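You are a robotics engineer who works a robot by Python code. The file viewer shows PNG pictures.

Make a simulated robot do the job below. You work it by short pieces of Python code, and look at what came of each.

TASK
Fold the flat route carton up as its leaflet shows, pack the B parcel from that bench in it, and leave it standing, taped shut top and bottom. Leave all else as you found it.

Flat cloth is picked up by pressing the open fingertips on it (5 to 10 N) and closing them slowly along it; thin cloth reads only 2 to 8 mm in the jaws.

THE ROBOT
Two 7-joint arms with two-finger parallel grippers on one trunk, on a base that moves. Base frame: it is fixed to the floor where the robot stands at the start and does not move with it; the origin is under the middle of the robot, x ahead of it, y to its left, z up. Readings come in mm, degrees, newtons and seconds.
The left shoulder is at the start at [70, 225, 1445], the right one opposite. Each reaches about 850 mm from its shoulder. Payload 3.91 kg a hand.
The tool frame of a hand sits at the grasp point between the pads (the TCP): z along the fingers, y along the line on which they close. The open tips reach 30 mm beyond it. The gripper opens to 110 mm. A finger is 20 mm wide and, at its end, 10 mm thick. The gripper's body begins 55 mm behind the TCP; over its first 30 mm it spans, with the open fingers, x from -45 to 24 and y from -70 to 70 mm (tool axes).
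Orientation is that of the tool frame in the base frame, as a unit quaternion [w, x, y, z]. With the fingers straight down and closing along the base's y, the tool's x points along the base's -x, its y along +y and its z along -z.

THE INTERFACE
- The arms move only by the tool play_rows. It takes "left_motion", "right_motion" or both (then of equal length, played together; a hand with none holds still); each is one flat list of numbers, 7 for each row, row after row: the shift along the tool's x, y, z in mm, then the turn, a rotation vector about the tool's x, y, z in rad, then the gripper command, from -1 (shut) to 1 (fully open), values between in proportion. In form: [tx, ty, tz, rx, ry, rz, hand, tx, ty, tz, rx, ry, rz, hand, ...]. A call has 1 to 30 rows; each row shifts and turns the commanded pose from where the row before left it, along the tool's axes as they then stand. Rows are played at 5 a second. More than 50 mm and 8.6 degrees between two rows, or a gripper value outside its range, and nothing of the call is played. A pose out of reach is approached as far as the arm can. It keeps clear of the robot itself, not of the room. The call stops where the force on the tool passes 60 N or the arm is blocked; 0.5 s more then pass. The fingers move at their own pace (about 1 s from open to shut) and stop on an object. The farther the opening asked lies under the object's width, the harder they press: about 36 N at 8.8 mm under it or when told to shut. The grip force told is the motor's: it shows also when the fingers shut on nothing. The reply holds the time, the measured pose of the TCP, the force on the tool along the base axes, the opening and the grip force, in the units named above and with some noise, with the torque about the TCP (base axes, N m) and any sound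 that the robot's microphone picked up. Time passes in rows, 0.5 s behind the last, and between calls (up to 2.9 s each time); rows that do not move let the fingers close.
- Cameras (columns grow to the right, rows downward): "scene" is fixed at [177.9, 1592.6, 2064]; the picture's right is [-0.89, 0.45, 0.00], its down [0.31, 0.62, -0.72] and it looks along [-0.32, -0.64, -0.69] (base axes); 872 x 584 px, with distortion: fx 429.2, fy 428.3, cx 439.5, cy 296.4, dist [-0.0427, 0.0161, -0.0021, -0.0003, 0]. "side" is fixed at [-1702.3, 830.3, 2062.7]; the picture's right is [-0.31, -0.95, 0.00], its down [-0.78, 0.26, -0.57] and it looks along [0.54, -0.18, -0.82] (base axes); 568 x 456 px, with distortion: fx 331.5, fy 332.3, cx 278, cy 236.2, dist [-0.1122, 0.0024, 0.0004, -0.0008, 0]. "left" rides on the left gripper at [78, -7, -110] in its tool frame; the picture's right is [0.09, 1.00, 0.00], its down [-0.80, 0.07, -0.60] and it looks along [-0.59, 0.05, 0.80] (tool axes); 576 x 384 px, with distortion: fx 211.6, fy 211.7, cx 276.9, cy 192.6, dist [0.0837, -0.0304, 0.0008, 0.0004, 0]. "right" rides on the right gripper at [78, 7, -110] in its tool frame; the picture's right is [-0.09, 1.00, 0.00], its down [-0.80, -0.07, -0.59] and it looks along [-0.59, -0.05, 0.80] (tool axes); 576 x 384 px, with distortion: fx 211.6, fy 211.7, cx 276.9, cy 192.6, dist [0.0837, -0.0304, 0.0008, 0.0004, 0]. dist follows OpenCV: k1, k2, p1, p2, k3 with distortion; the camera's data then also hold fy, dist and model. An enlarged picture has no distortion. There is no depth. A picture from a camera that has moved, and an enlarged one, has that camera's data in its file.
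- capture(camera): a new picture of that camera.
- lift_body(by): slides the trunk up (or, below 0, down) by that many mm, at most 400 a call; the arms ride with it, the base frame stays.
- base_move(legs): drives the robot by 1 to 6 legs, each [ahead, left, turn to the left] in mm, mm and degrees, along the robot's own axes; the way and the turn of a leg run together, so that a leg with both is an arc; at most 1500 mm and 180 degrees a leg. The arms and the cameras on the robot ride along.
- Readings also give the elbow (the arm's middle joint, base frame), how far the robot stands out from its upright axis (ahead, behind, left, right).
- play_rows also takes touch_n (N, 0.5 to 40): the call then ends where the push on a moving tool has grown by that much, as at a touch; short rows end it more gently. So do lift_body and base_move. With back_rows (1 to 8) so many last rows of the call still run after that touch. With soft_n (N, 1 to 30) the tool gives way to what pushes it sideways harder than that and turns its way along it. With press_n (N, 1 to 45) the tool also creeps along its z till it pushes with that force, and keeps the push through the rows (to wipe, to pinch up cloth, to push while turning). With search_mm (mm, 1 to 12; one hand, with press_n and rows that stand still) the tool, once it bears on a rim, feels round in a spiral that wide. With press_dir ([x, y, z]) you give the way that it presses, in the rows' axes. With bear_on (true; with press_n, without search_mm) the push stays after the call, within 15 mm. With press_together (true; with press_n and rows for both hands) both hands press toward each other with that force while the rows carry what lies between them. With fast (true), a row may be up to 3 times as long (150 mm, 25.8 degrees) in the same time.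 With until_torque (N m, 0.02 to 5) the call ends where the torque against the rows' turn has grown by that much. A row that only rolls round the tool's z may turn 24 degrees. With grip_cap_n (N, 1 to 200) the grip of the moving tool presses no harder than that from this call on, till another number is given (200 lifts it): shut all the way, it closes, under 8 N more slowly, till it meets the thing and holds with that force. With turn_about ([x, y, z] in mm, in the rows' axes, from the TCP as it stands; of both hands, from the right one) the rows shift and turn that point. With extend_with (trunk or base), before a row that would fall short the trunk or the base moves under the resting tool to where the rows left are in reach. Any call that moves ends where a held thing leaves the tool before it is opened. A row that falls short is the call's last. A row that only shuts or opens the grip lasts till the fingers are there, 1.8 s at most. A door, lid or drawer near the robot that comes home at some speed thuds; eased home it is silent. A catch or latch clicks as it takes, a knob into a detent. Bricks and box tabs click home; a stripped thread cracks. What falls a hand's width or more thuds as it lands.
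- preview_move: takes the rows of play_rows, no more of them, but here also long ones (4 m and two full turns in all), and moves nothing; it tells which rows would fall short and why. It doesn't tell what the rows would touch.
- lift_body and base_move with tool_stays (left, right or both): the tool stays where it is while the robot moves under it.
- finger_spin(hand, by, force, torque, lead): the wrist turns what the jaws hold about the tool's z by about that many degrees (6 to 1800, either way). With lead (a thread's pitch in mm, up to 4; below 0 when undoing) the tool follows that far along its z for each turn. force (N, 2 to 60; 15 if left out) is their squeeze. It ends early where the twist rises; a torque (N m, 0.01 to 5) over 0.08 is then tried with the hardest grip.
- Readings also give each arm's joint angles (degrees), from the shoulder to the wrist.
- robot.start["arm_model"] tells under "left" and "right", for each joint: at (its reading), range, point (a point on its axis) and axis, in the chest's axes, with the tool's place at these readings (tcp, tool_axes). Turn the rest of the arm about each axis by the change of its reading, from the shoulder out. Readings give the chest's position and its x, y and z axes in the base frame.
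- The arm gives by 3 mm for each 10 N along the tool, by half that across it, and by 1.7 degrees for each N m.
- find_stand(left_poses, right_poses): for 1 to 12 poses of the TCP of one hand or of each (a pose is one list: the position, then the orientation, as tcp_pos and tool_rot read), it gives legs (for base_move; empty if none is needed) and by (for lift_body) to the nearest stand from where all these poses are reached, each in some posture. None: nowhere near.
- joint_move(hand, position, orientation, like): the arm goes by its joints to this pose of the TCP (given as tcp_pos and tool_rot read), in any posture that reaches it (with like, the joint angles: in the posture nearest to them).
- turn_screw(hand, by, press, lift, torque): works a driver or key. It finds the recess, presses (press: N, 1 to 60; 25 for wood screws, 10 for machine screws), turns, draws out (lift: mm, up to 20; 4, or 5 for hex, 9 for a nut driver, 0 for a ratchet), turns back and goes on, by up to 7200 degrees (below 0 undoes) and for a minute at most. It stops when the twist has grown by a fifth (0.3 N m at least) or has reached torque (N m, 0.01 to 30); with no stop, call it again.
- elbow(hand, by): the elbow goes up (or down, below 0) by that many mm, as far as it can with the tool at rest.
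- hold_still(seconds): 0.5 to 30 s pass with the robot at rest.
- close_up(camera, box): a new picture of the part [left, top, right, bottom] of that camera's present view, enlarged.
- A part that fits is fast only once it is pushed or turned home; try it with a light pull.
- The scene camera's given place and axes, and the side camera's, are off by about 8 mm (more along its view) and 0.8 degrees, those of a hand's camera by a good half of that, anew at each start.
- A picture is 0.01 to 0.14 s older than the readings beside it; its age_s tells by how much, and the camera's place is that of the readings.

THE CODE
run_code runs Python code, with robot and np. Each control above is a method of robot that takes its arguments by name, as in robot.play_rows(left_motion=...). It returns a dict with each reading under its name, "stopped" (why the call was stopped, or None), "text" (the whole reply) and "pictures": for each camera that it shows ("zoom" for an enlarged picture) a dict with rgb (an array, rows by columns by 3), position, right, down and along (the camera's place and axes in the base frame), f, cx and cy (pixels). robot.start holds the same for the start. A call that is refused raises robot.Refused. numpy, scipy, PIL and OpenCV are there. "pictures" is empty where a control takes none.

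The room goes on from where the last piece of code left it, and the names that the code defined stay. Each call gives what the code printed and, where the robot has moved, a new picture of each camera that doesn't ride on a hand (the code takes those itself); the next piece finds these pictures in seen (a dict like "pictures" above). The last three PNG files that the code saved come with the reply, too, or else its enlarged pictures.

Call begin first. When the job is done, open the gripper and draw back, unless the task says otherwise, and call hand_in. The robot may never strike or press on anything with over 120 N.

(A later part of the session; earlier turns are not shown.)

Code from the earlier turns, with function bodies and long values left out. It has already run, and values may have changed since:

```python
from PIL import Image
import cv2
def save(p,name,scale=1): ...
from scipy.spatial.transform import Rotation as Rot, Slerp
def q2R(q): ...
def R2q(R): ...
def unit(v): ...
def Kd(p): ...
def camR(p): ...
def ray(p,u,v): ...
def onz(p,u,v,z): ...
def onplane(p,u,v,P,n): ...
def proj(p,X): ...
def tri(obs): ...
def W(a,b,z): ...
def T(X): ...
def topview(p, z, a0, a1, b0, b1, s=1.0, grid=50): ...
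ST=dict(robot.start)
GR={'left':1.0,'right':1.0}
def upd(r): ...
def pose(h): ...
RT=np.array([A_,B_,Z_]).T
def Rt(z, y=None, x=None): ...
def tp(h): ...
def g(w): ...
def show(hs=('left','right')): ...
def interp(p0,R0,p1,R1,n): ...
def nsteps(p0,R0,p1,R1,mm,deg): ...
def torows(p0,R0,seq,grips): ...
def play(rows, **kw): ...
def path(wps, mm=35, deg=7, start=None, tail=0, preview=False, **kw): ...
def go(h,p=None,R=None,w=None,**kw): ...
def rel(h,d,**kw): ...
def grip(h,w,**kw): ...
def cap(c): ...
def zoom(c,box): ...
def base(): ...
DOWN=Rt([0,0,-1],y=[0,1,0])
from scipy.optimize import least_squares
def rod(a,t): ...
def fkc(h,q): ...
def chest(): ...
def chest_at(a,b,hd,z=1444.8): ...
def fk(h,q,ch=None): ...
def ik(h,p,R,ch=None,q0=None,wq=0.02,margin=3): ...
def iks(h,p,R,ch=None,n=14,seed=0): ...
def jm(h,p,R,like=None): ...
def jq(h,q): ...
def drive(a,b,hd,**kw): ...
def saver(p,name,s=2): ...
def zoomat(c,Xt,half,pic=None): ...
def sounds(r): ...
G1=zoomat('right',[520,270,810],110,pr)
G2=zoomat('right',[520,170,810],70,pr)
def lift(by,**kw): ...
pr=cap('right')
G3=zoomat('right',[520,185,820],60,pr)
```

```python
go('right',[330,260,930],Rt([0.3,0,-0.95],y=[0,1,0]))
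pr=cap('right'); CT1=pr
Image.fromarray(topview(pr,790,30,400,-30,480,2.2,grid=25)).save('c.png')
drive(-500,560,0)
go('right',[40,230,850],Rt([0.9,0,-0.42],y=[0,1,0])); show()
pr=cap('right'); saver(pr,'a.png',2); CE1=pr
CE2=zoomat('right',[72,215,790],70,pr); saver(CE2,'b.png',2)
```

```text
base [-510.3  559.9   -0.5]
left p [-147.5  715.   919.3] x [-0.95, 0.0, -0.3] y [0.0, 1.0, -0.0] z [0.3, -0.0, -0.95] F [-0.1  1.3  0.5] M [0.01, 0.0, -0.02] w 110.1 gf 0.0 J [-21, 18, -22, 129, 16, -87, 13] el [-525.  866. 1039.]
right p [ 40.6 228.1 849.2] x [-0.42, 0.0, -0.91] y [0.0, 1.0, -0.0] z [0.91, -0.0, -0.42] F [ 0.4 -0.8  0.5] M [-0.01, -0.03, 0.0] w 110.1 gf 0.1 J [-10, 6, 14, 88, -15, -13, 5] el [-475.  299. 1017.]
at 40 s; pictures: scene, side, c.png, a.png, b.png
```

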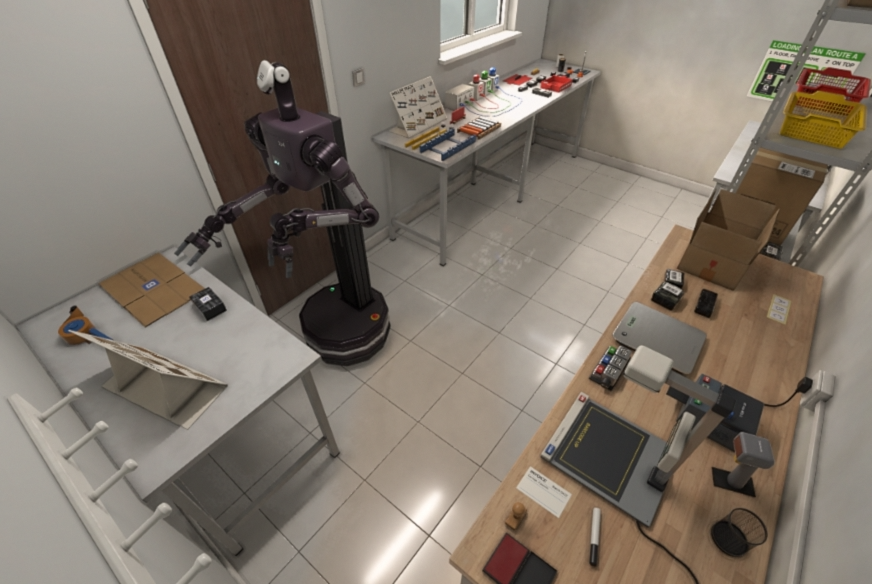

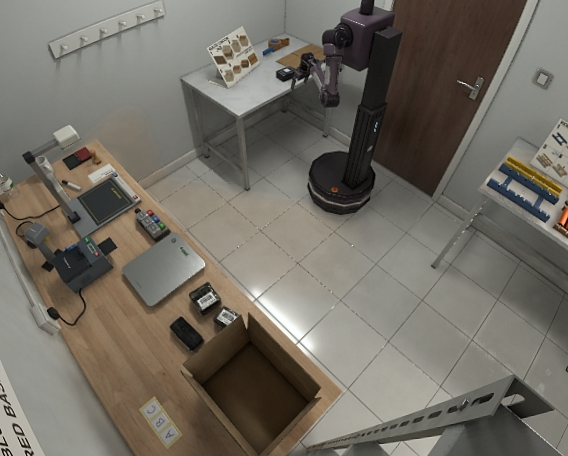

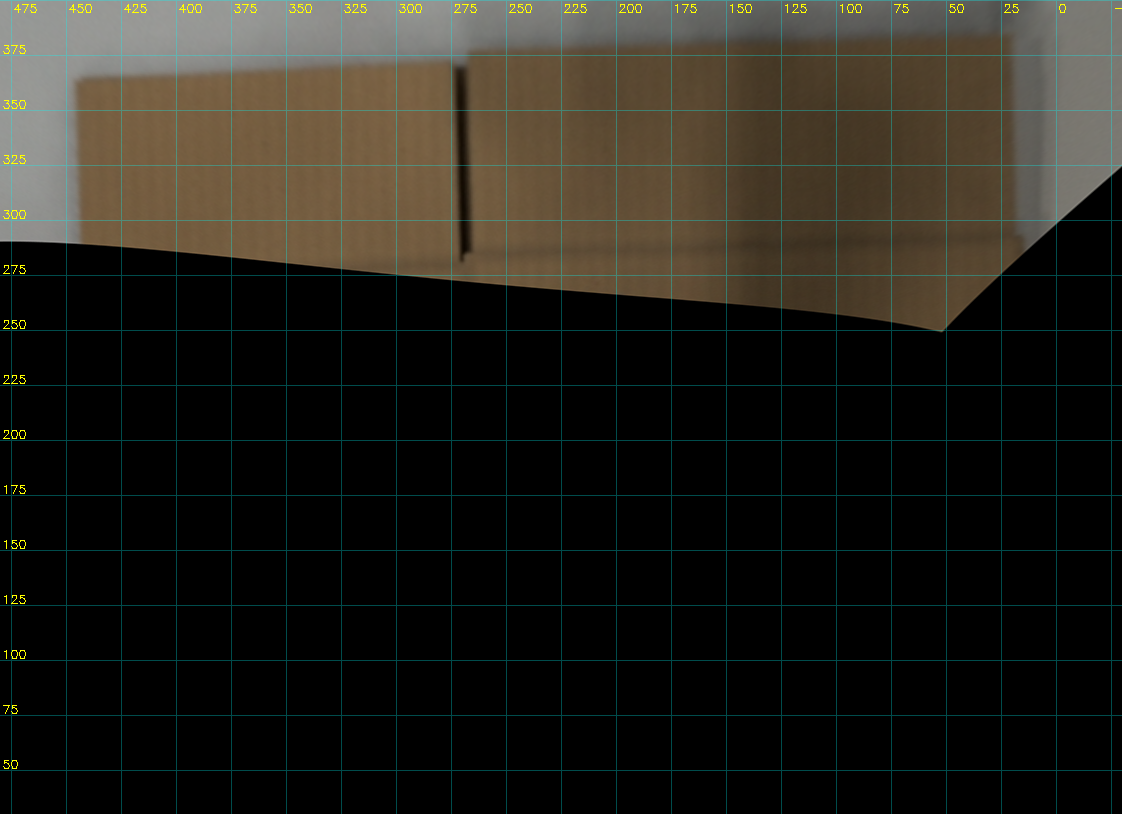

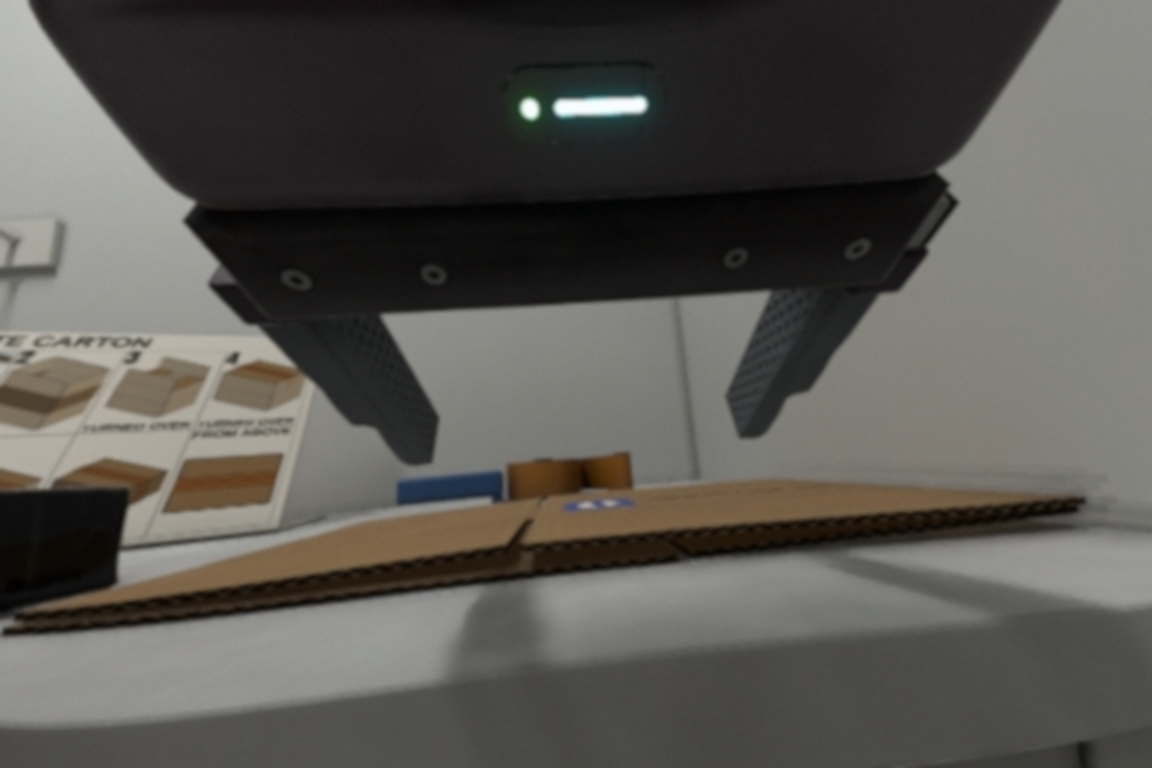

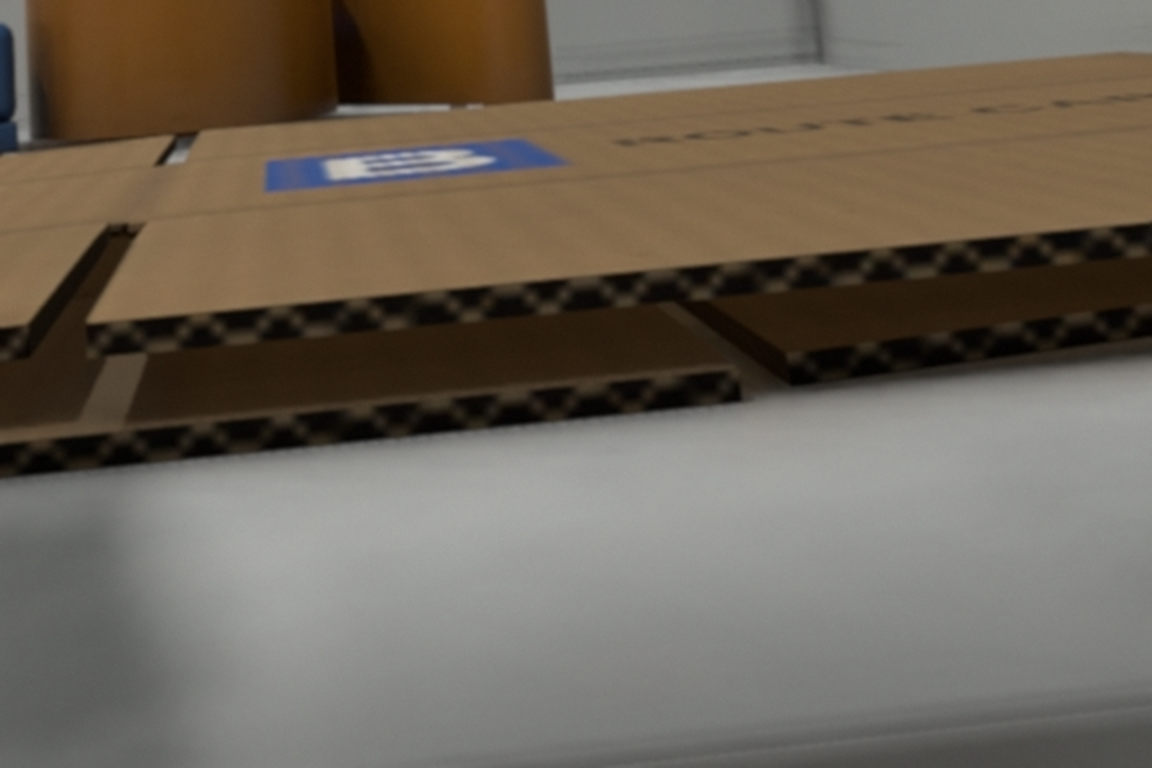

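```python
path([{'right':([-10,250,960],Rt([0.3,0,-0.95],y=[0,1,0]))}])
lift(100)
drive(-330,560,0)
path([{'right':([130,240,1000],Rt([0.1,0,-1],y=[0,1,0])),'left':([110,560,950],Rt([0.0,0,-1],y=[0,1,0]))}]); show()
pr=cap('right'); pl=cap('left'); PL1=pl; PR1=pr
Image.fromarray(topview(pr,790,-20,420,-30,520,2,grid=25)).save('a.png')
Image.fromarray(topview(pl,838,0,260,400,700,3,grid=25)).save('b.png')
saver(pl,'c.png',2)
```

```text
chest z 1414.1
base [-330.5  559.     0. ]
left p [111.5 561.3 948.7] x [-1.0, 0.0, 0.0] y [0.0, 1.0, -0.0] z [-0.0, -0.0, -1.0] F [ 0.2 -0.4 -0.1] M [0.02, 0.0, 0.01] w 110.1 gf 0.0 J [9, -4, -34, 86, 14, -96, 20] el [-200.  748. 1122.]
right p [130.  240.1 998.2] x [-0.99, -0.0, -0.1] y [-0.0, 1.0, 0.0] z [0.1, 0.0, -0.99] F [0.  0.1 0.7] M [-0.03, 0.03, -0.03] w 110.1 gf 0.1 J [53, 61, -70, 96, -73, -21, 118] el [-131.   81. 1324.]
at 51 s; pictures: scene, side, a.png, b.png, c.png
```

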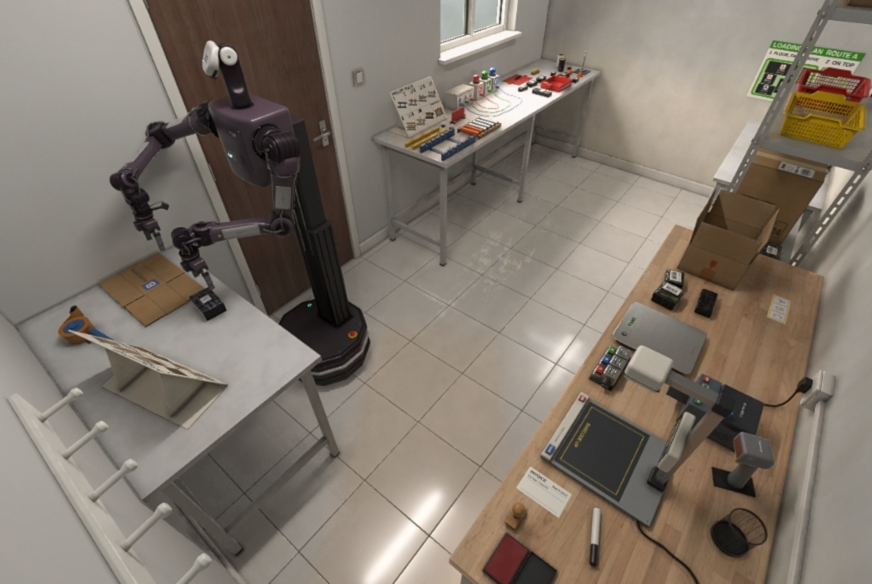

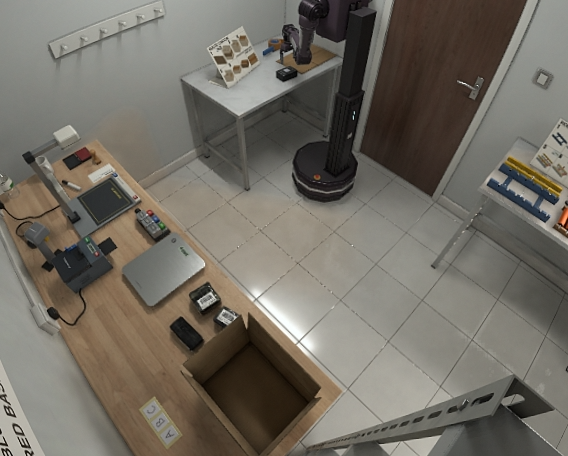

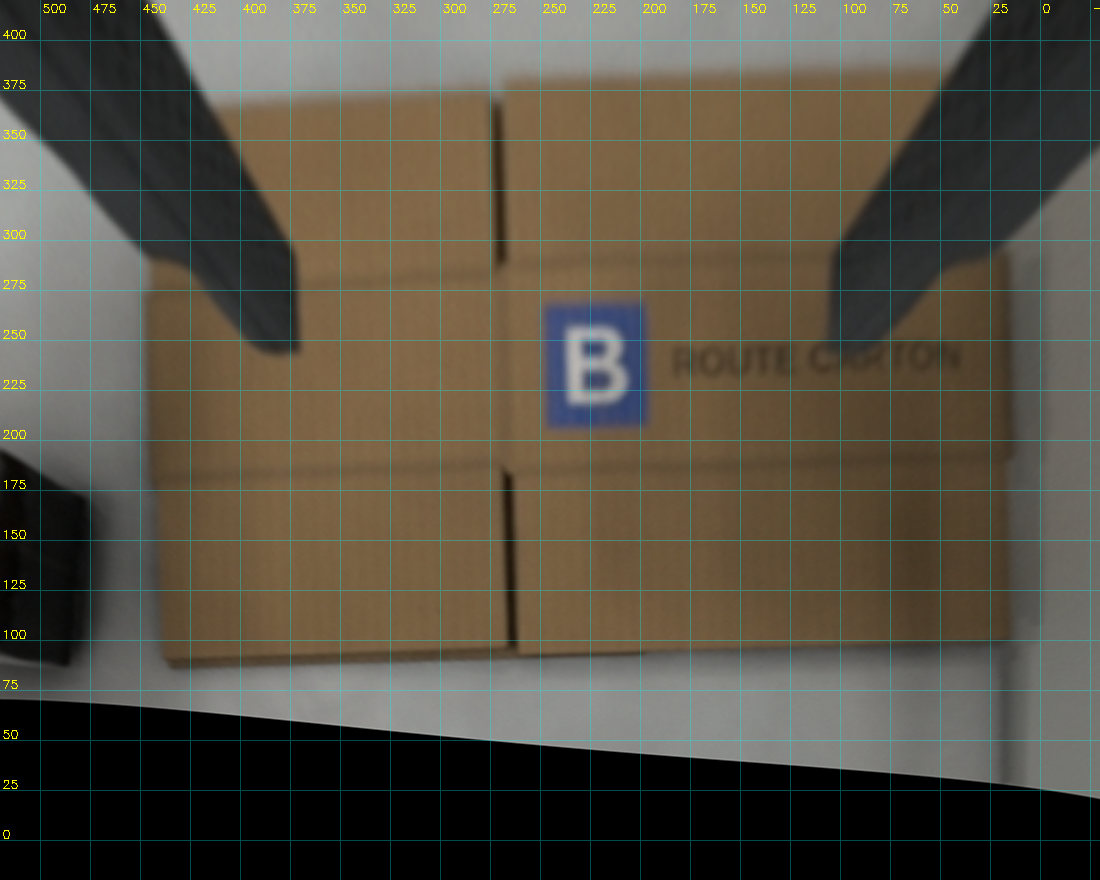

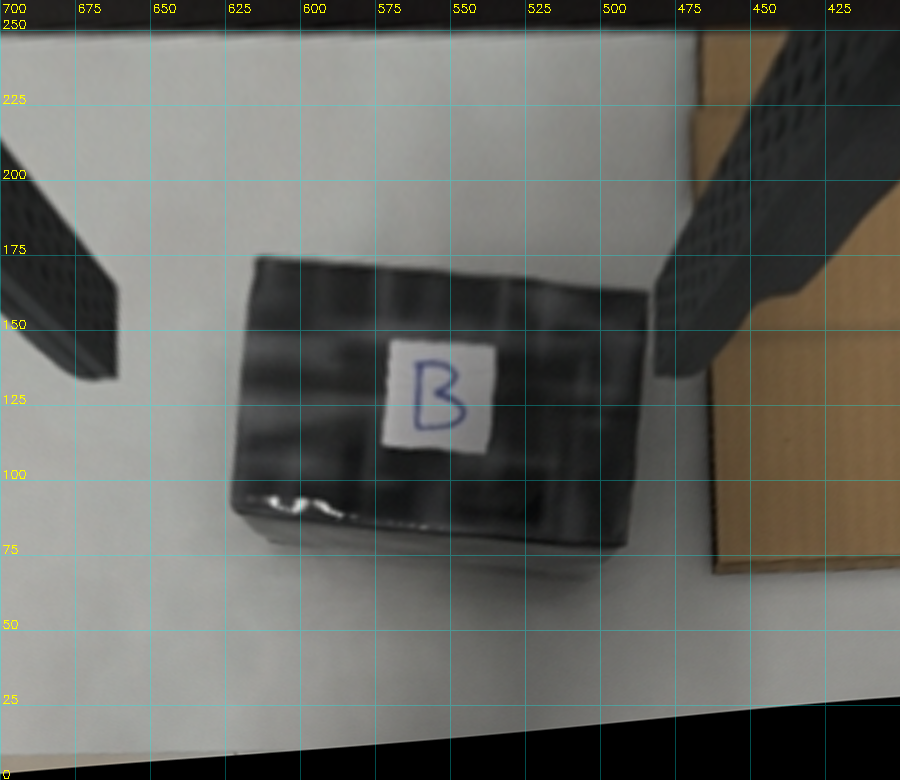

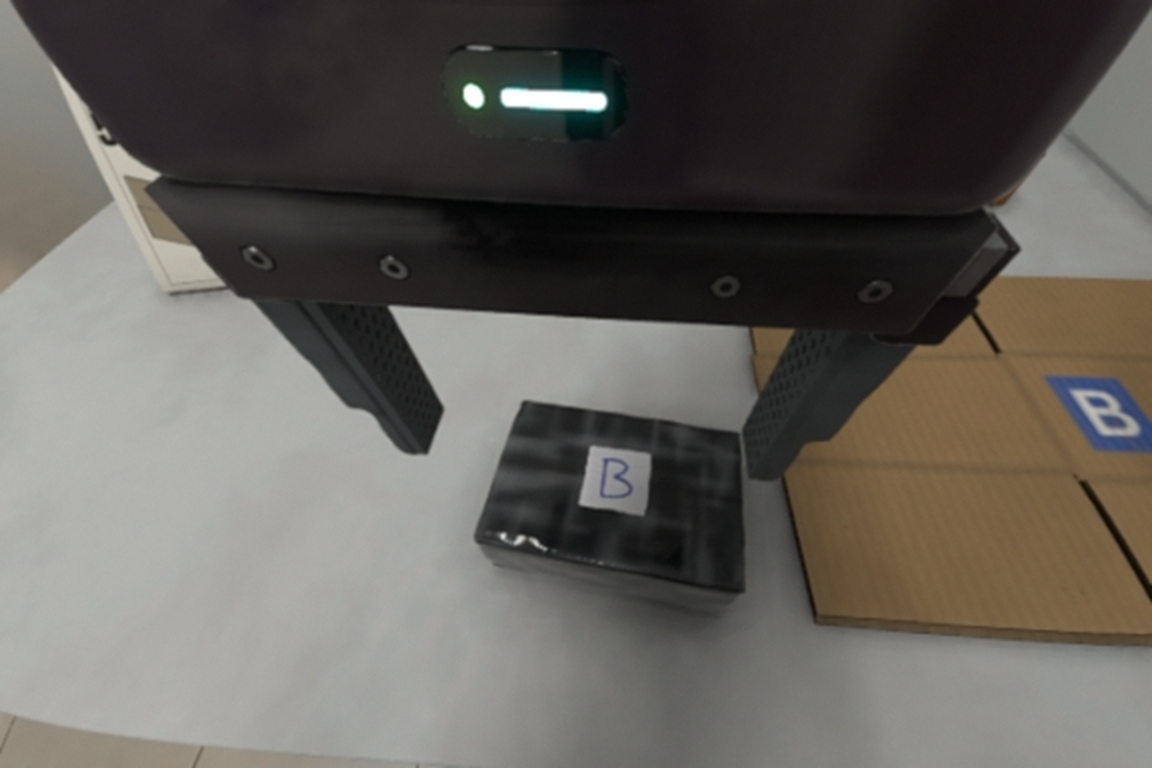

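```python
go('left',[120,620,950],DOWN)
drive(-330,650,0)
q,e=ik('right',np.array([150,350,980.]),Rt([0.4,0,-0.9],y=[0,1,0]),q0=[5,5,10,100,0,-70,0]); print(q,e)
jq('right',q)
go('left',[130,720,850],DOWN)
r=go('left',[130,720,800],DOWN,mm=4,touch_n=3); show()
```

```text
base [-332.2  652.     0. ]
[ -4.7  -7.5  19.1 106.1 -11.8 -76.3  -8.7] 0.005563785815449143
  >> stopped in row 12 (left hand): the force on the tool changed by as much as was asked; the commanded pose now lies on the row's line, as far along as the tool got
STOPPED stopped in row 12 (left hand): the force on the tool changed by as much as was asked; the commanded pose now lies on the row's line, as far along as the tool got
left p [131.1 720.  811.6] x [-1.0, 0.0, -0.0] y [0.0, 1.0, 0.01] z [0.0, 0.01, -1.0] F [-0.2  0.5  0. ] M [-0.02, 0.02, -0.02] w 110.1 gf 0.1 J [10, -6, -20, 61, 9, -73, 13] el [-189.  835. 1126.]
right p [150.7 350.1 980.3] x [-0.92, 0.0, -0.4] y [0.0, 1.0, -0.0] z [0.4, -0.0, -0.92] F [ 0.5 -0.2  0.2] M [0.02, -0.02, -0.03] w 110.1 gf 0.0 J [-5, -7, 19, 107, -14, -76, -6] el [-271.  455. 1114.]
at 62 s; pictures: scene, side
```

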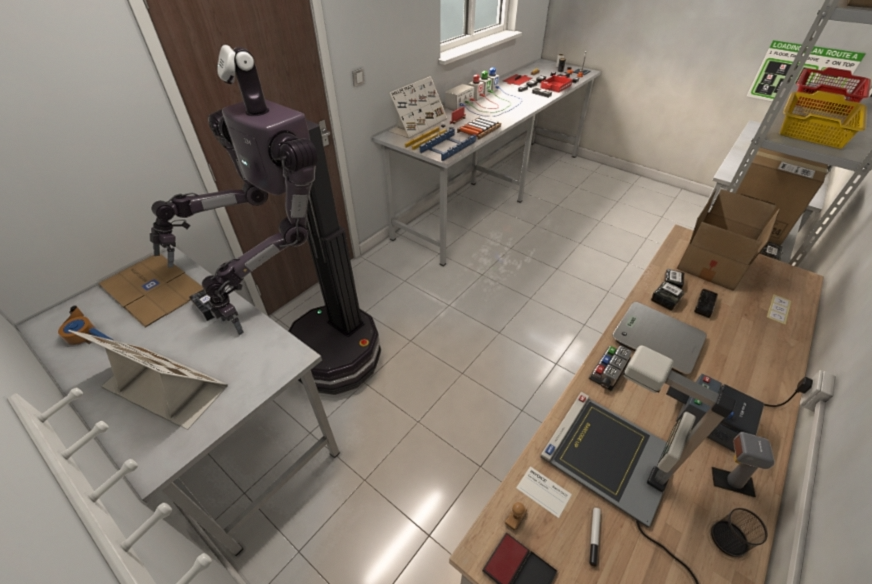

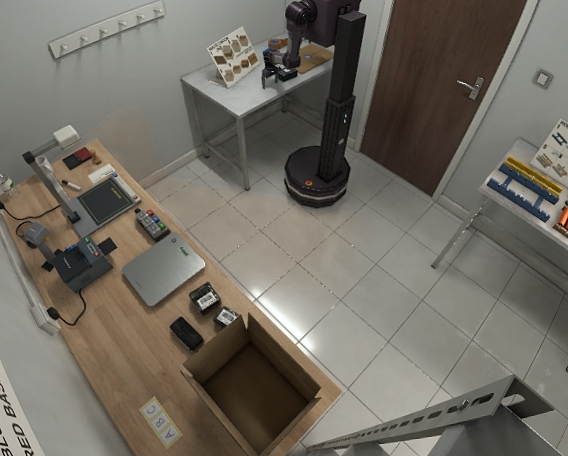

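```python
ZT=780.5
def sim(h,wps,ch=None,q0=None,n=6,verbose=True):
    q=np.array(ST[h+'_joint angles'] if q0 is None else q0,float); p0,R0,_=fk(h,q,ch)
    for p,R in wps:
        p=np.array(p,float); emax=0
        for pp,RR in interp(p0,R0,p,R,n):
            q,e=ik(h,pp,RR,ch,q,wq=0.05); emax=max(emax,e)
        pts=fk(h,q,ch)[2]
        if verbose: print(h,p,'q',q.round().astype(int).tolist(),'err %.1f'%emax,'el',pts[3].round(),'wr',pts[5].round())
        p0,R0=p,R
    return q
RP=Rt([0,0,-1],y=[0.996,-0.092,0])
sim('left',[([130,720,900],DOWN),([126,553,900],RP),([126,553,818],RP),([126,553,900],RP),([130,960,900],Rt([0,0,-1],y=[1,0,0]))])
path([{'left':([130,720,900],DOWN)},{'left':([126,553,900],RP)}]); show('left')
pl=cap('left'); PL2=pl
Image.fromarray(topview(pl,836,0,260,400,700,3,grid=25)).save('a.png'); save(pl,'b.png',1.5)
```

```text
left [130. 720. 900.] q [7, -4, -23, 80, 10, -88, 13] err 0.0 el [-204.  849. 1120.] wr [ 130.  720. 1090.]
left [126. 553. 900.] q [24, -14, -36, 55, -26, -82, -31] err 0.0 el [-128.  790. 1158.] wr [ 126.  553. 1090.]
left [126. 553. 818.] q [32, -19, -41, 28, -17, -63, -36] err 0.0 el [-101.  766. 1184.] wr [ 126.  553. 1008.]
left [126. 553. 900.] q [24, -14, -36, 55, -25, -82, -32] err 0.0 el [-129.  790. 1157.] wr [ 126.  553. 1090.]
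left [130. 960. 900.] q [8, 5, 19, 79, -51, -88, -58] err 0.0 el [-202.  906. 1121.] wr [ 130.  960. 1090.]
left p [124.8 551.5 898.3] x [0.09, 1.0, 0.0] y [1.0, -0.09, 0.0] z [0.0, 0.0, -1.0] F [ 0.1  0.3 -0.1] M [0.02, 0.02, -0.01] w 110.1 gf 0.1 J [38, -12, -48, 44, -60, -67, 8] el [ -77.  801. 1194.]
at 67 s; pictures: scene, side, a.png, b.png
```

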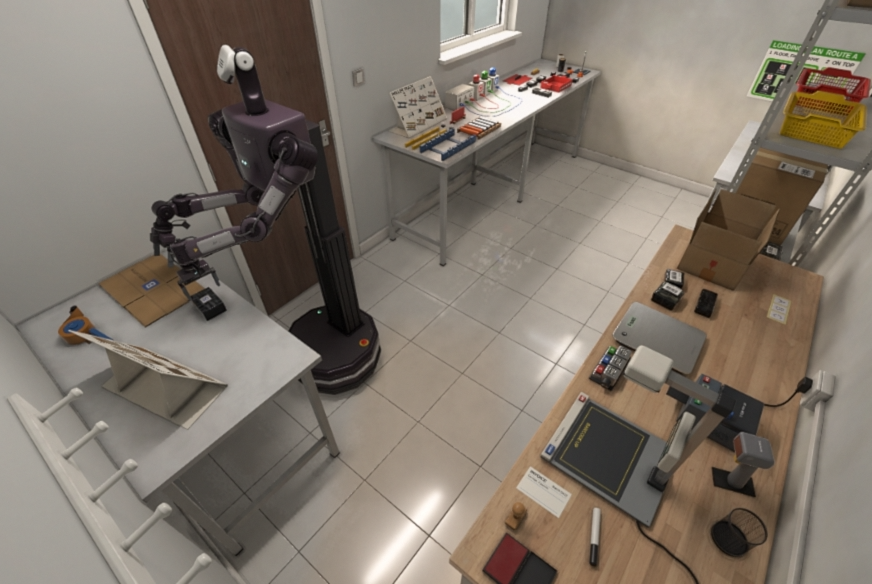

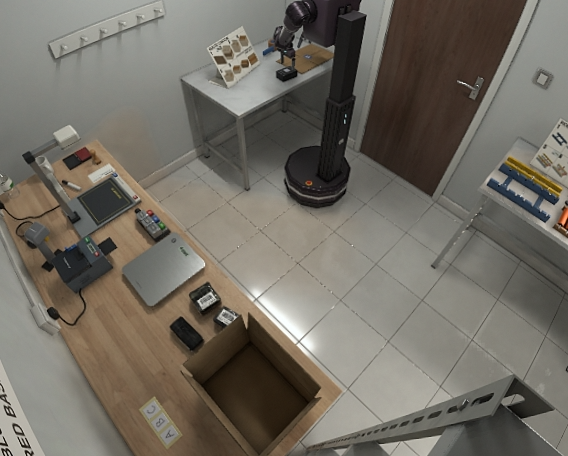

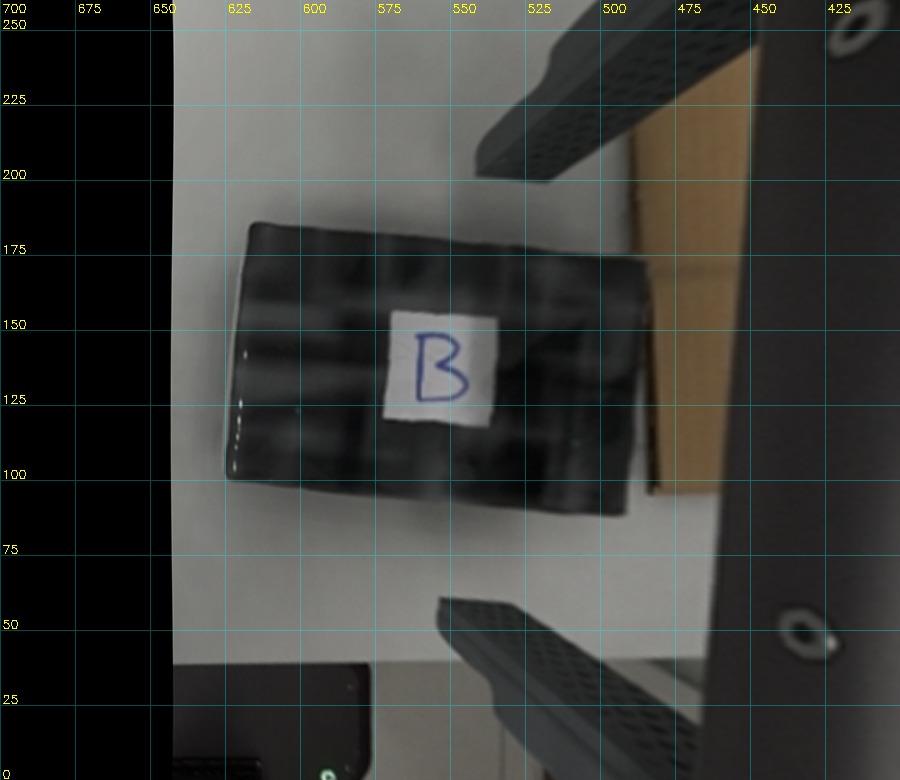

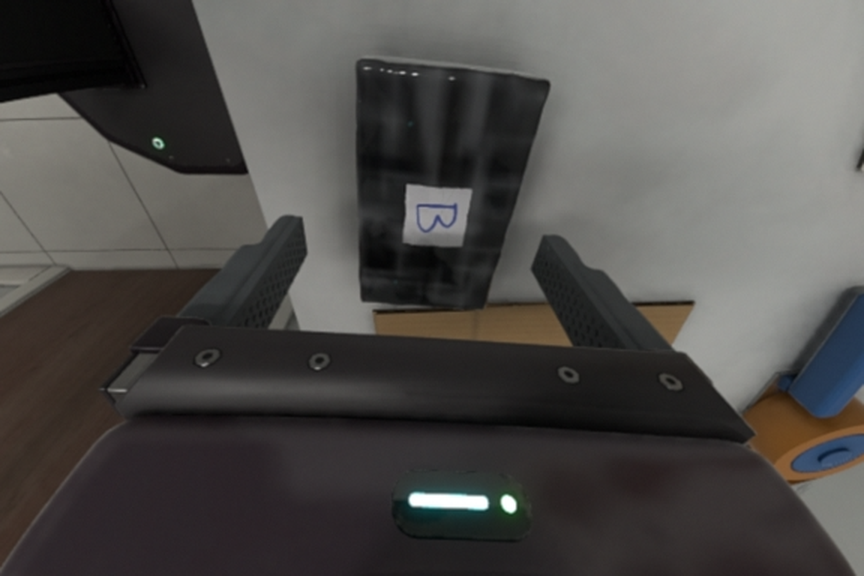

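```python
FZ={}
for h in ('left','right'):
    z=zoom(h,[175,100,400,250]); p,R=pose(h); FZ[h]=(z,p,R)
    im=cv2.resize(np.asarray(z['rgb']).astype(np.uint8),None,fx=2,fy=2,interpolation=cv2.INTER_CUBIC)
    im=np.clip(im.astype(float)*1.6,0,255).astype(np.uint8)
    pts=np.array([[10,-55,30],[-10,-55,30],[10,55,30],[-10,55,30.]])
    uv=proj(z,pts@R.T+p); print(h,uv*2+.5)
    for u,v in uv: cv2.circle(im,(int(u*2+1),int(v*2+1)),3,(255,0,0),-1)
    Image.fromarray(im).save('f_%s.png'%h)
```

```text
left [[124.6 235.1]
 [142.2 361.1]
 [910.7 296.9]
 [872.1 414.2]]
right [[134.6 308.1]
 [173.7 424.3]
 [919.2 244.3]
 [902.1 369. ]]
at 67 s; pictures: f_left.png, f_right.png
```

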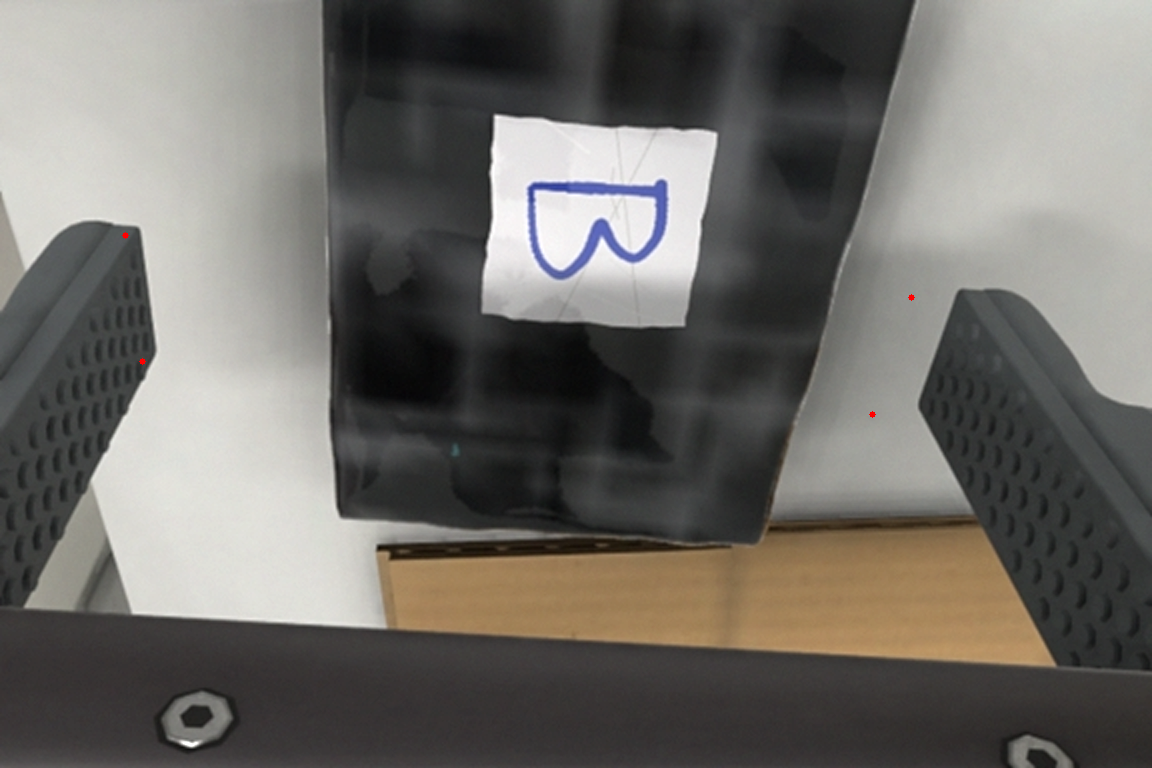

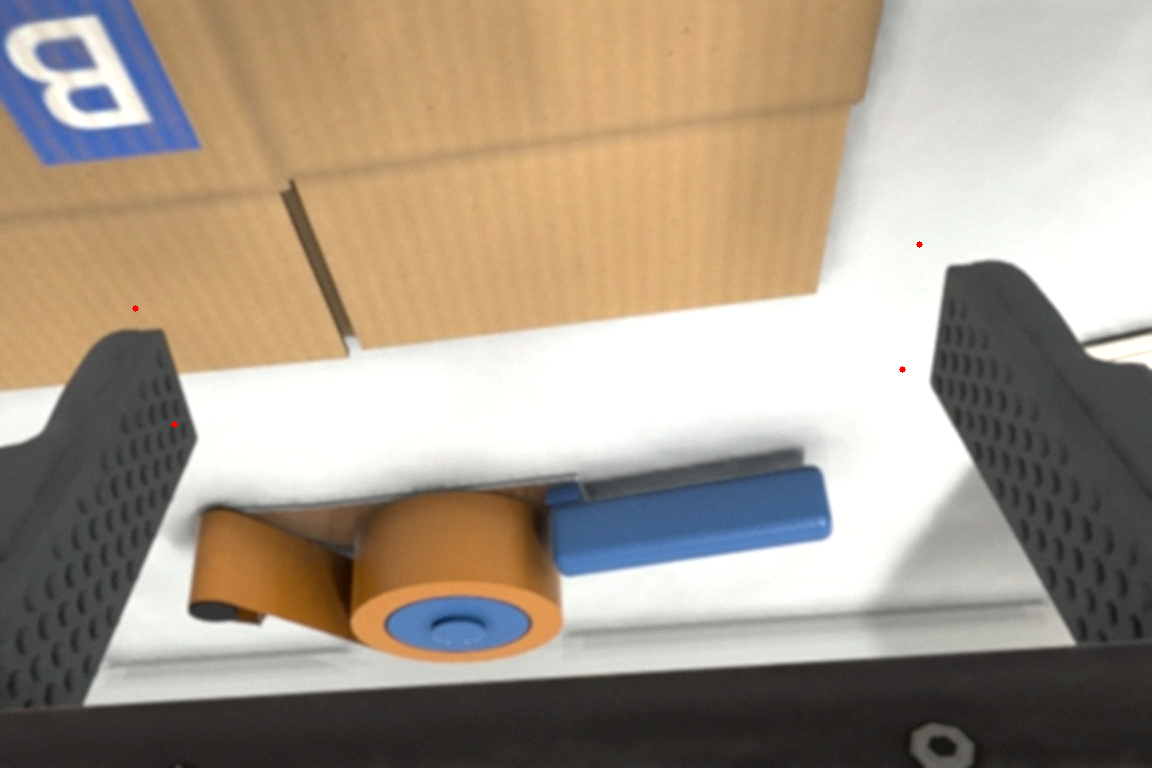

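```python
CAL={}
def fix(p,c,x=None):
    x=CAL.get(c) if x is None else x
    if x is None: return p
    raw=p.get('raw',p); R=camR(raw); q=dict(raw); q['raw']=raw; q['cam']=c
    q['position']=np.array(raw['position'])+R@x[:3]
    R2=R@Rot.from_rotvec(np.radians(x[3:6])).as_matrix()
    q['right'],q['down'],q['along']=R2.T; return q
OBS={'left':np.array([(138,226),(156,352),(960,289),(918,405.)]),'right':np.array([(162,329),(197,439),(947,267),(931,384.)])}
tips=np.array([[10,-55,30],[-10,-55,30],[10,55,30],[-10,55,30.]])
for h in OBS:
    z,p,R=FZ[h]
    f=lambda x: np.r_[((proj(fix(z,h,x),tips@R.T+p)*2+.5-OBS[h])/3).ravel(), x[:3]/5, x[3:]/0.45]
    s=least_squares(f,np.zeros(6)); CAL[h]=s.x; print(h,np.round(s.x,2).tolist(),s.fun[:8]*3)
def cap(c): return fix(robot.capture(camera=c)['pictures'][c],c)
def zoom(c,box): return fix(robot.close_up(camera=c,box=[int(b) for b in box])['pictures']['zoom'],c)
PL1=fix(PL1,'left'); PL2=fix(PL2,'left'); PR1=fix(PR1,'right')
a=topview(PL1,833,40,220,450,660,3,grid=25); b=topview(PL2,833,40,220,450,660,3,grid=25)
Image.fromarray(np.hstack([a,b])).save('a.png')
Image.fromarray(topview(PR1,790,-20,420,-30,520,2,grid=25)).save('b.png')
```

```text
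left [-3.92, -0.2, 6.58, -0.19, -0.16, 0.12] [ 0.8 -3.1  0.6  3.  -0.1 -3.2 -1.6  3.7]
right [-3.6, -2.83, 0.18, -0.05, -0.09, -0.03] [-0.6 -2.3  1.7  2.6  1.  -3.2 -2.2  3.2]
at 67 s; pictures: a.png, b.png
```

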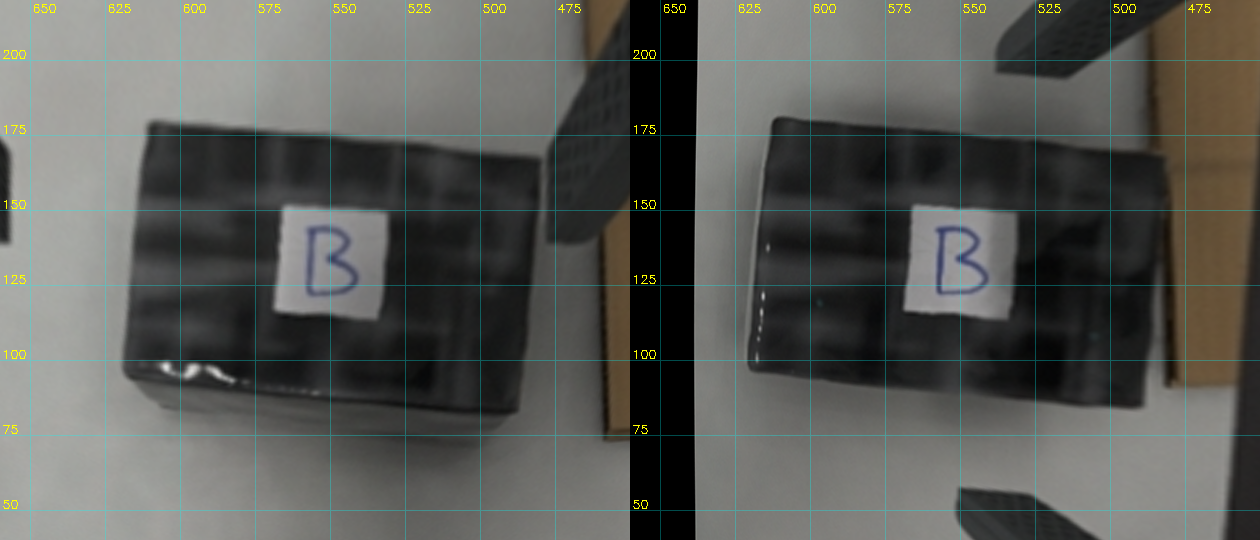

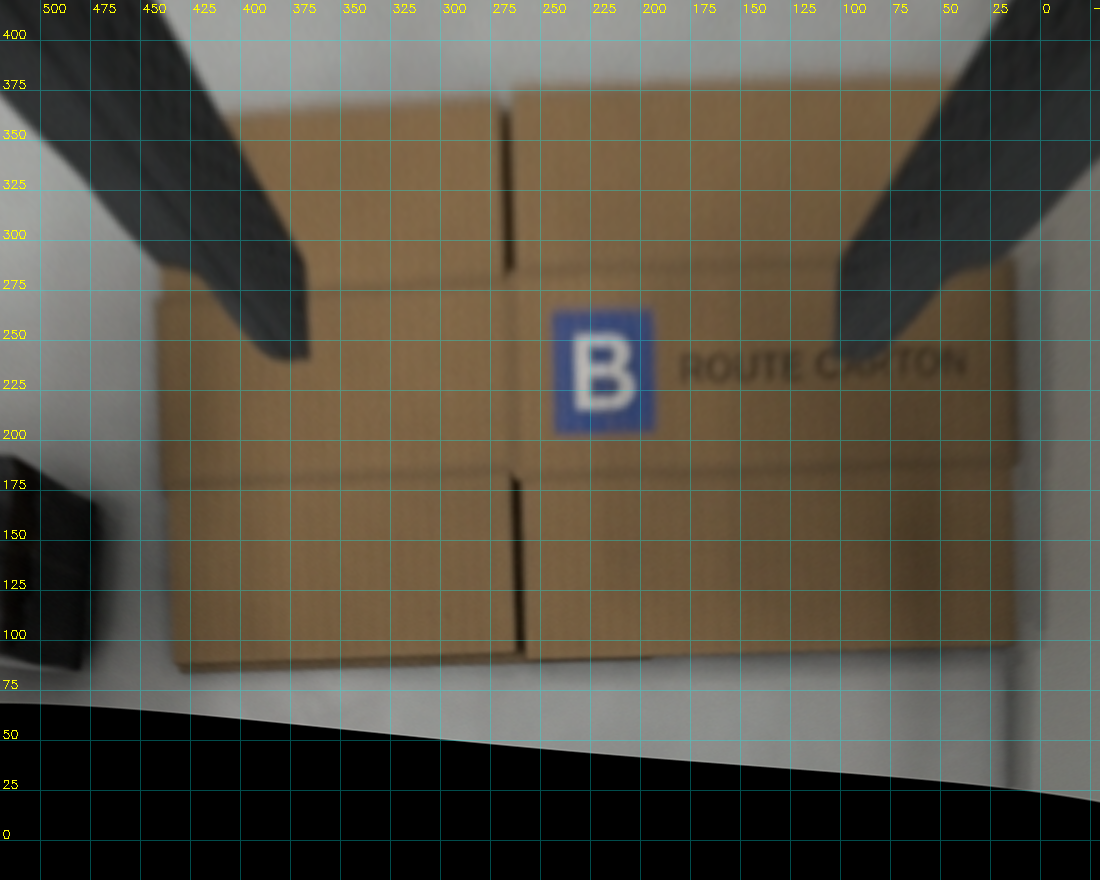

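```python
def hold(s=0.6):
    r=upd(robot.hold_still(seconds=s)); sounds(r); return r
go('left',[132,550,880],RP)
r=go('left',[132,550,820],RP,mm=10,touch_n=6); show('left')
if not r['stopped']:
    grip('left',0,grip_cap_n=18); show('left')
    rel('left',[0,0,50],mm=15); hold(); show('left')
```

```text
>> left hand out of reach, approached as far as the arm can: row 1 (row 1: the arm would meet the robot's body; short by 9.0 mm and 0.0 degrees)
left p [132.3 552.  882.8] x [0.1, 1.0, -0.0] y [1.0, -0.1, -0.0] z [-0.0, -0.0, -1.0] F [-0.4 -0.8 -0.1] M [-0.03, -0.01, -0.03] w 110.1 gf 0.0 J [42, -13, -54, 36, -58, -58, 9] el [ -59.  792. 1210.]
  >> left_mean force: [0.0, -0.04, 0.01]
  >> right_mean force: [-0.06, -0.04, 0.07]
left p [132.2 551.4 881.3] x [0.09, 1.0, 0.0] y [1.0, -0.09, -0.0] z [-0.0, 0.01, -1.0] F [-1.2 -0.1  0.2] M [0.01, 0.02, -0.03] w 0.0 gf 20.2 J [43, -14, -54, 34, -58, -58, 9] el [ -60.  789. 1212.]
  >> left_mean force: [0.12, 0.23, -0.17]
  >> right_mean force: [0.36, 0.23, 0.01]
left p [134.4 551.8 928.5] x [0.09, 1.0, 0.0] y [1.0, -0.09, -0.0] z [-0.0, 0.01, -1.0] F [ 0.1 -0.5  0.3] M [0.02, -0.01, 0.0] w 0.0 gf 20.7 J [44, -13, -50, 42, -71, -63, 20] el [ -54.  796. 1216.]
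at 75 s; pictures: scene, side
```

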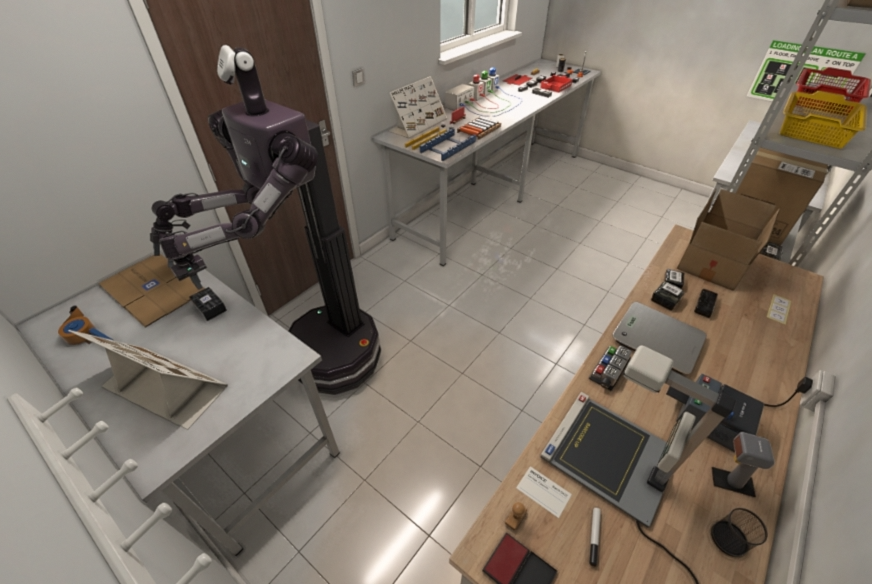

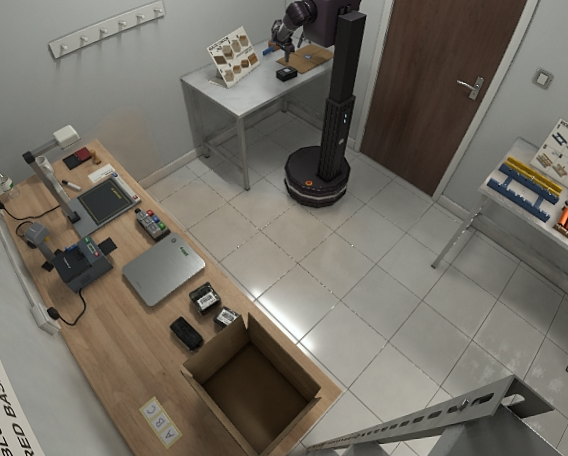

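```python
class Short(Exception): pass
def sounds(r):
    for l in r['text'].split('\n'):
        key=l.split(':')[0]
        if key not in robot.start and l.strip() and not l.startswith('at ') and 'joints allow' not in l and not l.startswith('stops so far') and 'mean force' not in l and not l.startswith('stopped'): print('  >>',l)
def play(rows,**kw):
    n=len(next(iter(rows.values())))
    for i in range(0,n,30):
        a={h+'_motion':sum(rows[h][i:i+30],[]) for h in rows}
        r=upd(robot.play_rows(**a,**kw))
        for h in rows: GR[h]=rows[h][i:i+30][-1][6]
        sounds(r)
        if 'out of reach' in r['text']:
            show(); raise Short('fell short')
        if r['stopped']:
            print('STOPPED',r['stopped'][:110])
            if 'touch_n' not in kw and 'until_torque' not in kw: show(); raise Short('stopped')
            break
    return r
def mf(h): return RT.T@np.array(ST[h+'_mean force'])
grip('left',110)
path([{'left':([132,650,930],RP)}])
drive(-330,560,0)
lift(-50)
go('left',[132,550,880],RP); show()
r=go('left',[132,550,820],RP,mm=10,touch_n=6); show('left')
if not r['stopped']:
    grip('left',0,grip_cap_n=18); show('left')
    rel('left',[0,0,50],mm=15); hold(); show('left'); print(mf('left'))
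```

```text
base [-331.4  554.4    0.2]
chest z 1366.7
left p [129.4 549.1 877.3] x [0.09, 1.0, -0.0] y [1.0, -0.09, 0.0] z [0.0, -0.0, -1.0] F [ 0.4  0.6 -0.1] M [0.01, 0.02, 0.0] w 109.7 gf 0.0 J [39, 2, -49, 60, -83, -60, 28] el [ -63.  779. 1144.]
right p [153.4 258.5 931. ] x [-0.91, -0.0, -0.41] y [-0.0, 1.0, 0.0] z [0.41, 0.0, -0.91] F [-0.2  0.7 -0.4] M [0.0, -0.01, 0.0] w 110.1 gf 0.1 J [-6, -7, 19, 106, -14, -76, -6] el [-271.  365. 1066.]
left p [135.2 551.1 820.2] x [0.09, 1.0, -0.0] y [1.0, -0.09, -0.0] z [-0.0, -0.0, -1.0] F [-0.2 -0.2  0.1] M [0.03, 0.02, -0.02] w 109.7 gf 0.0 J [38, 2, -56, 51, -66, -55, 14] el [ -66.  778. 1139.]
left p [133.2 550.1 820.1] x [0.09, 1.0, 0.0] y [1.0, -0.09, -0.0] z [-0.0, 0.0, -1.0] F [-1.   0.7  1.4] M [-0.02, -0.02, -0.01] w 92.0 gf 18.0 J [38, 1, -56, 51, -66, -55, 14] el [ -64.  775. 1139.]
left p [134.7 551.5 870.6] x [0.09, 1.0, 0.0] y [1.0, -0.09, -0.0] z [-0.0, 0.0, -1.0] F [ 0.4 -0.4 -3.8] M [-0.04, 0.02, -0.01] w 92.0 gf 18.0 J [39, 2, -50, 58, -80, -60, 25] el [ -60.  777. 1141.]
[-0.1  0.  -3.4]
at 88 s; pictures: scene, side
```

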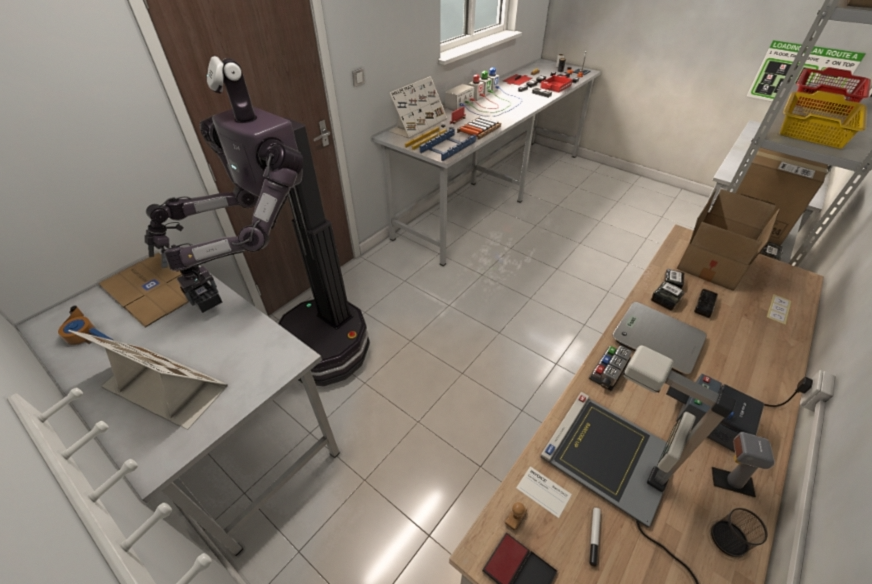

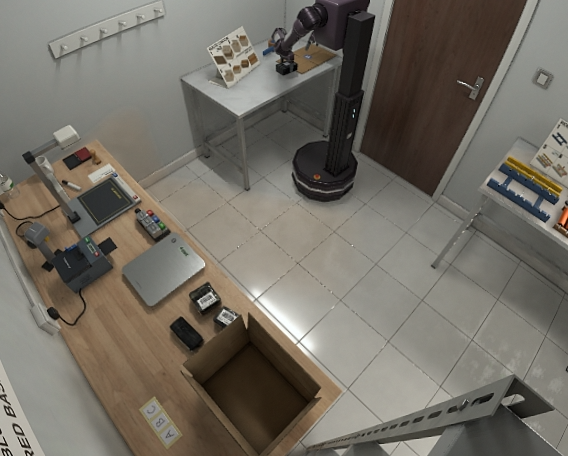

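```python
CMD={}
def sync(hs=('left','right'),wait=True):
    if isinstance(hs,str): hs=[hs]
    if wait: hold(0.5)
    for h in hs: CMD[h]=tp(h)
def cp(h): return CMD.get(h) or tp(h)
def play(rows,**kw):
    n=len(next(iter(rows.values())))
    for i in range(0,n,30):
        a={h+'_motion':sum(rows[h][i:i+30],[]) for h in rows}
        c0={h:cp(h) for h in rows}
        r=upd(robot.play_rows(**a,**kw))
        for h in rows:
            GR[h]=rows[h][i:i+30][-1][6]
            p,R=c0[h]
            for row in rows[h][i:i+30]:
                p=p+R@np.array(row[:3]); R=R@Rot.from_rotvec(row[3:6]).as_matrix()
            CMD[h]=(p,R)
            if r['stopped'] or 'out of reach' in r['text'] or any(k in kw for k in('press_n','soft_n','extend_with','turn_about')): CMD[h]=tp(h)
        sounds(r)
        if 'out of reach' in r['text']:
            show(); raise Short('fell short')
        if r['stopped']:
            print('STOPPED',r['stopped'][:110])
            if 'touch_n' not in kw and 'until_torque' not in kw: show(); raise Short('stopped')
            break
    return r
_path=path
def path(wps,start=None,**kw):
    hs={h for w in wps for h in w}; s={h:cp(h) for h in hs}; s.update(start or {})
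    return _path(wps,start=s,**kw)
def rel(h,d,**kw): return go(h,cp(h)[0]+np.array(d,float),**kw)
_drive,_lift,_jm=drive,lift,jm
def drive(*a,**k): r=_drive(*a,**k); sync(); return r
def lift(*a,**k): r=_lift(*a,**k); sync(); return r
def jm(h,*a,**k): r=_jm(h,*a,**k); sync(h); return r
sync()
go('left',[130,760,870],Rt([0,0,-1],y=[1,0,0]),mm=25)
drive(-340,780,0); show()
go('left',[125,1000,845],Rt([0,0,-1],y=[1,0,0]),mm=20)
r=rel('left',[0,0,-32],mm=3,touch_n=3); show('left')
```

```text
base [-339.6  785.5    0.4]
left p [118.6 987.2 870.4] x [-0.0, 1.0, 0.0] y [1.0, 0.0, 0.01] z [0.01, 0.0, -1.0] F [-0.3 -0.3 -3.3] M [0.01, 0.02, 0.02] w 92.0 gf 18.1 J [45, 38, -67, 81, -76, -32, 31] el [ -91. 1183. 1197.]
right p [145.  488.3 931.3] x [-0.91, -0.01, -0.4] y [-0.01, 1.0, -0.0] z [0.4, 0.0, -0.91] F [-0.4 -0.  -0.6] M [0.02, 0.01, -0.01] w 110.1 gf 0.1 J [-6, -7, 19, 107, -14, -76, -6] el [-279.  589. 1066.]
STOPPED stopped in row 10 (left hand): the force on the tool changed by as much as was asked; the commanded pose now l
left p [ 123.2 1001.2  821. ] x [-0.0, 1.0, -0.0] y [1.0, 0.0, -0.0] z [-0.0, -0.0, -1.0] F [-0.4  0.2 -2. ] M [0.01, -0.03, 0.07] w 92.0 gf 18.1 J [43, 36, -69, 71, -67, -31, 22] el [ -92. 1169. 1183.]
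at 98 s; pictures: scene, side
```

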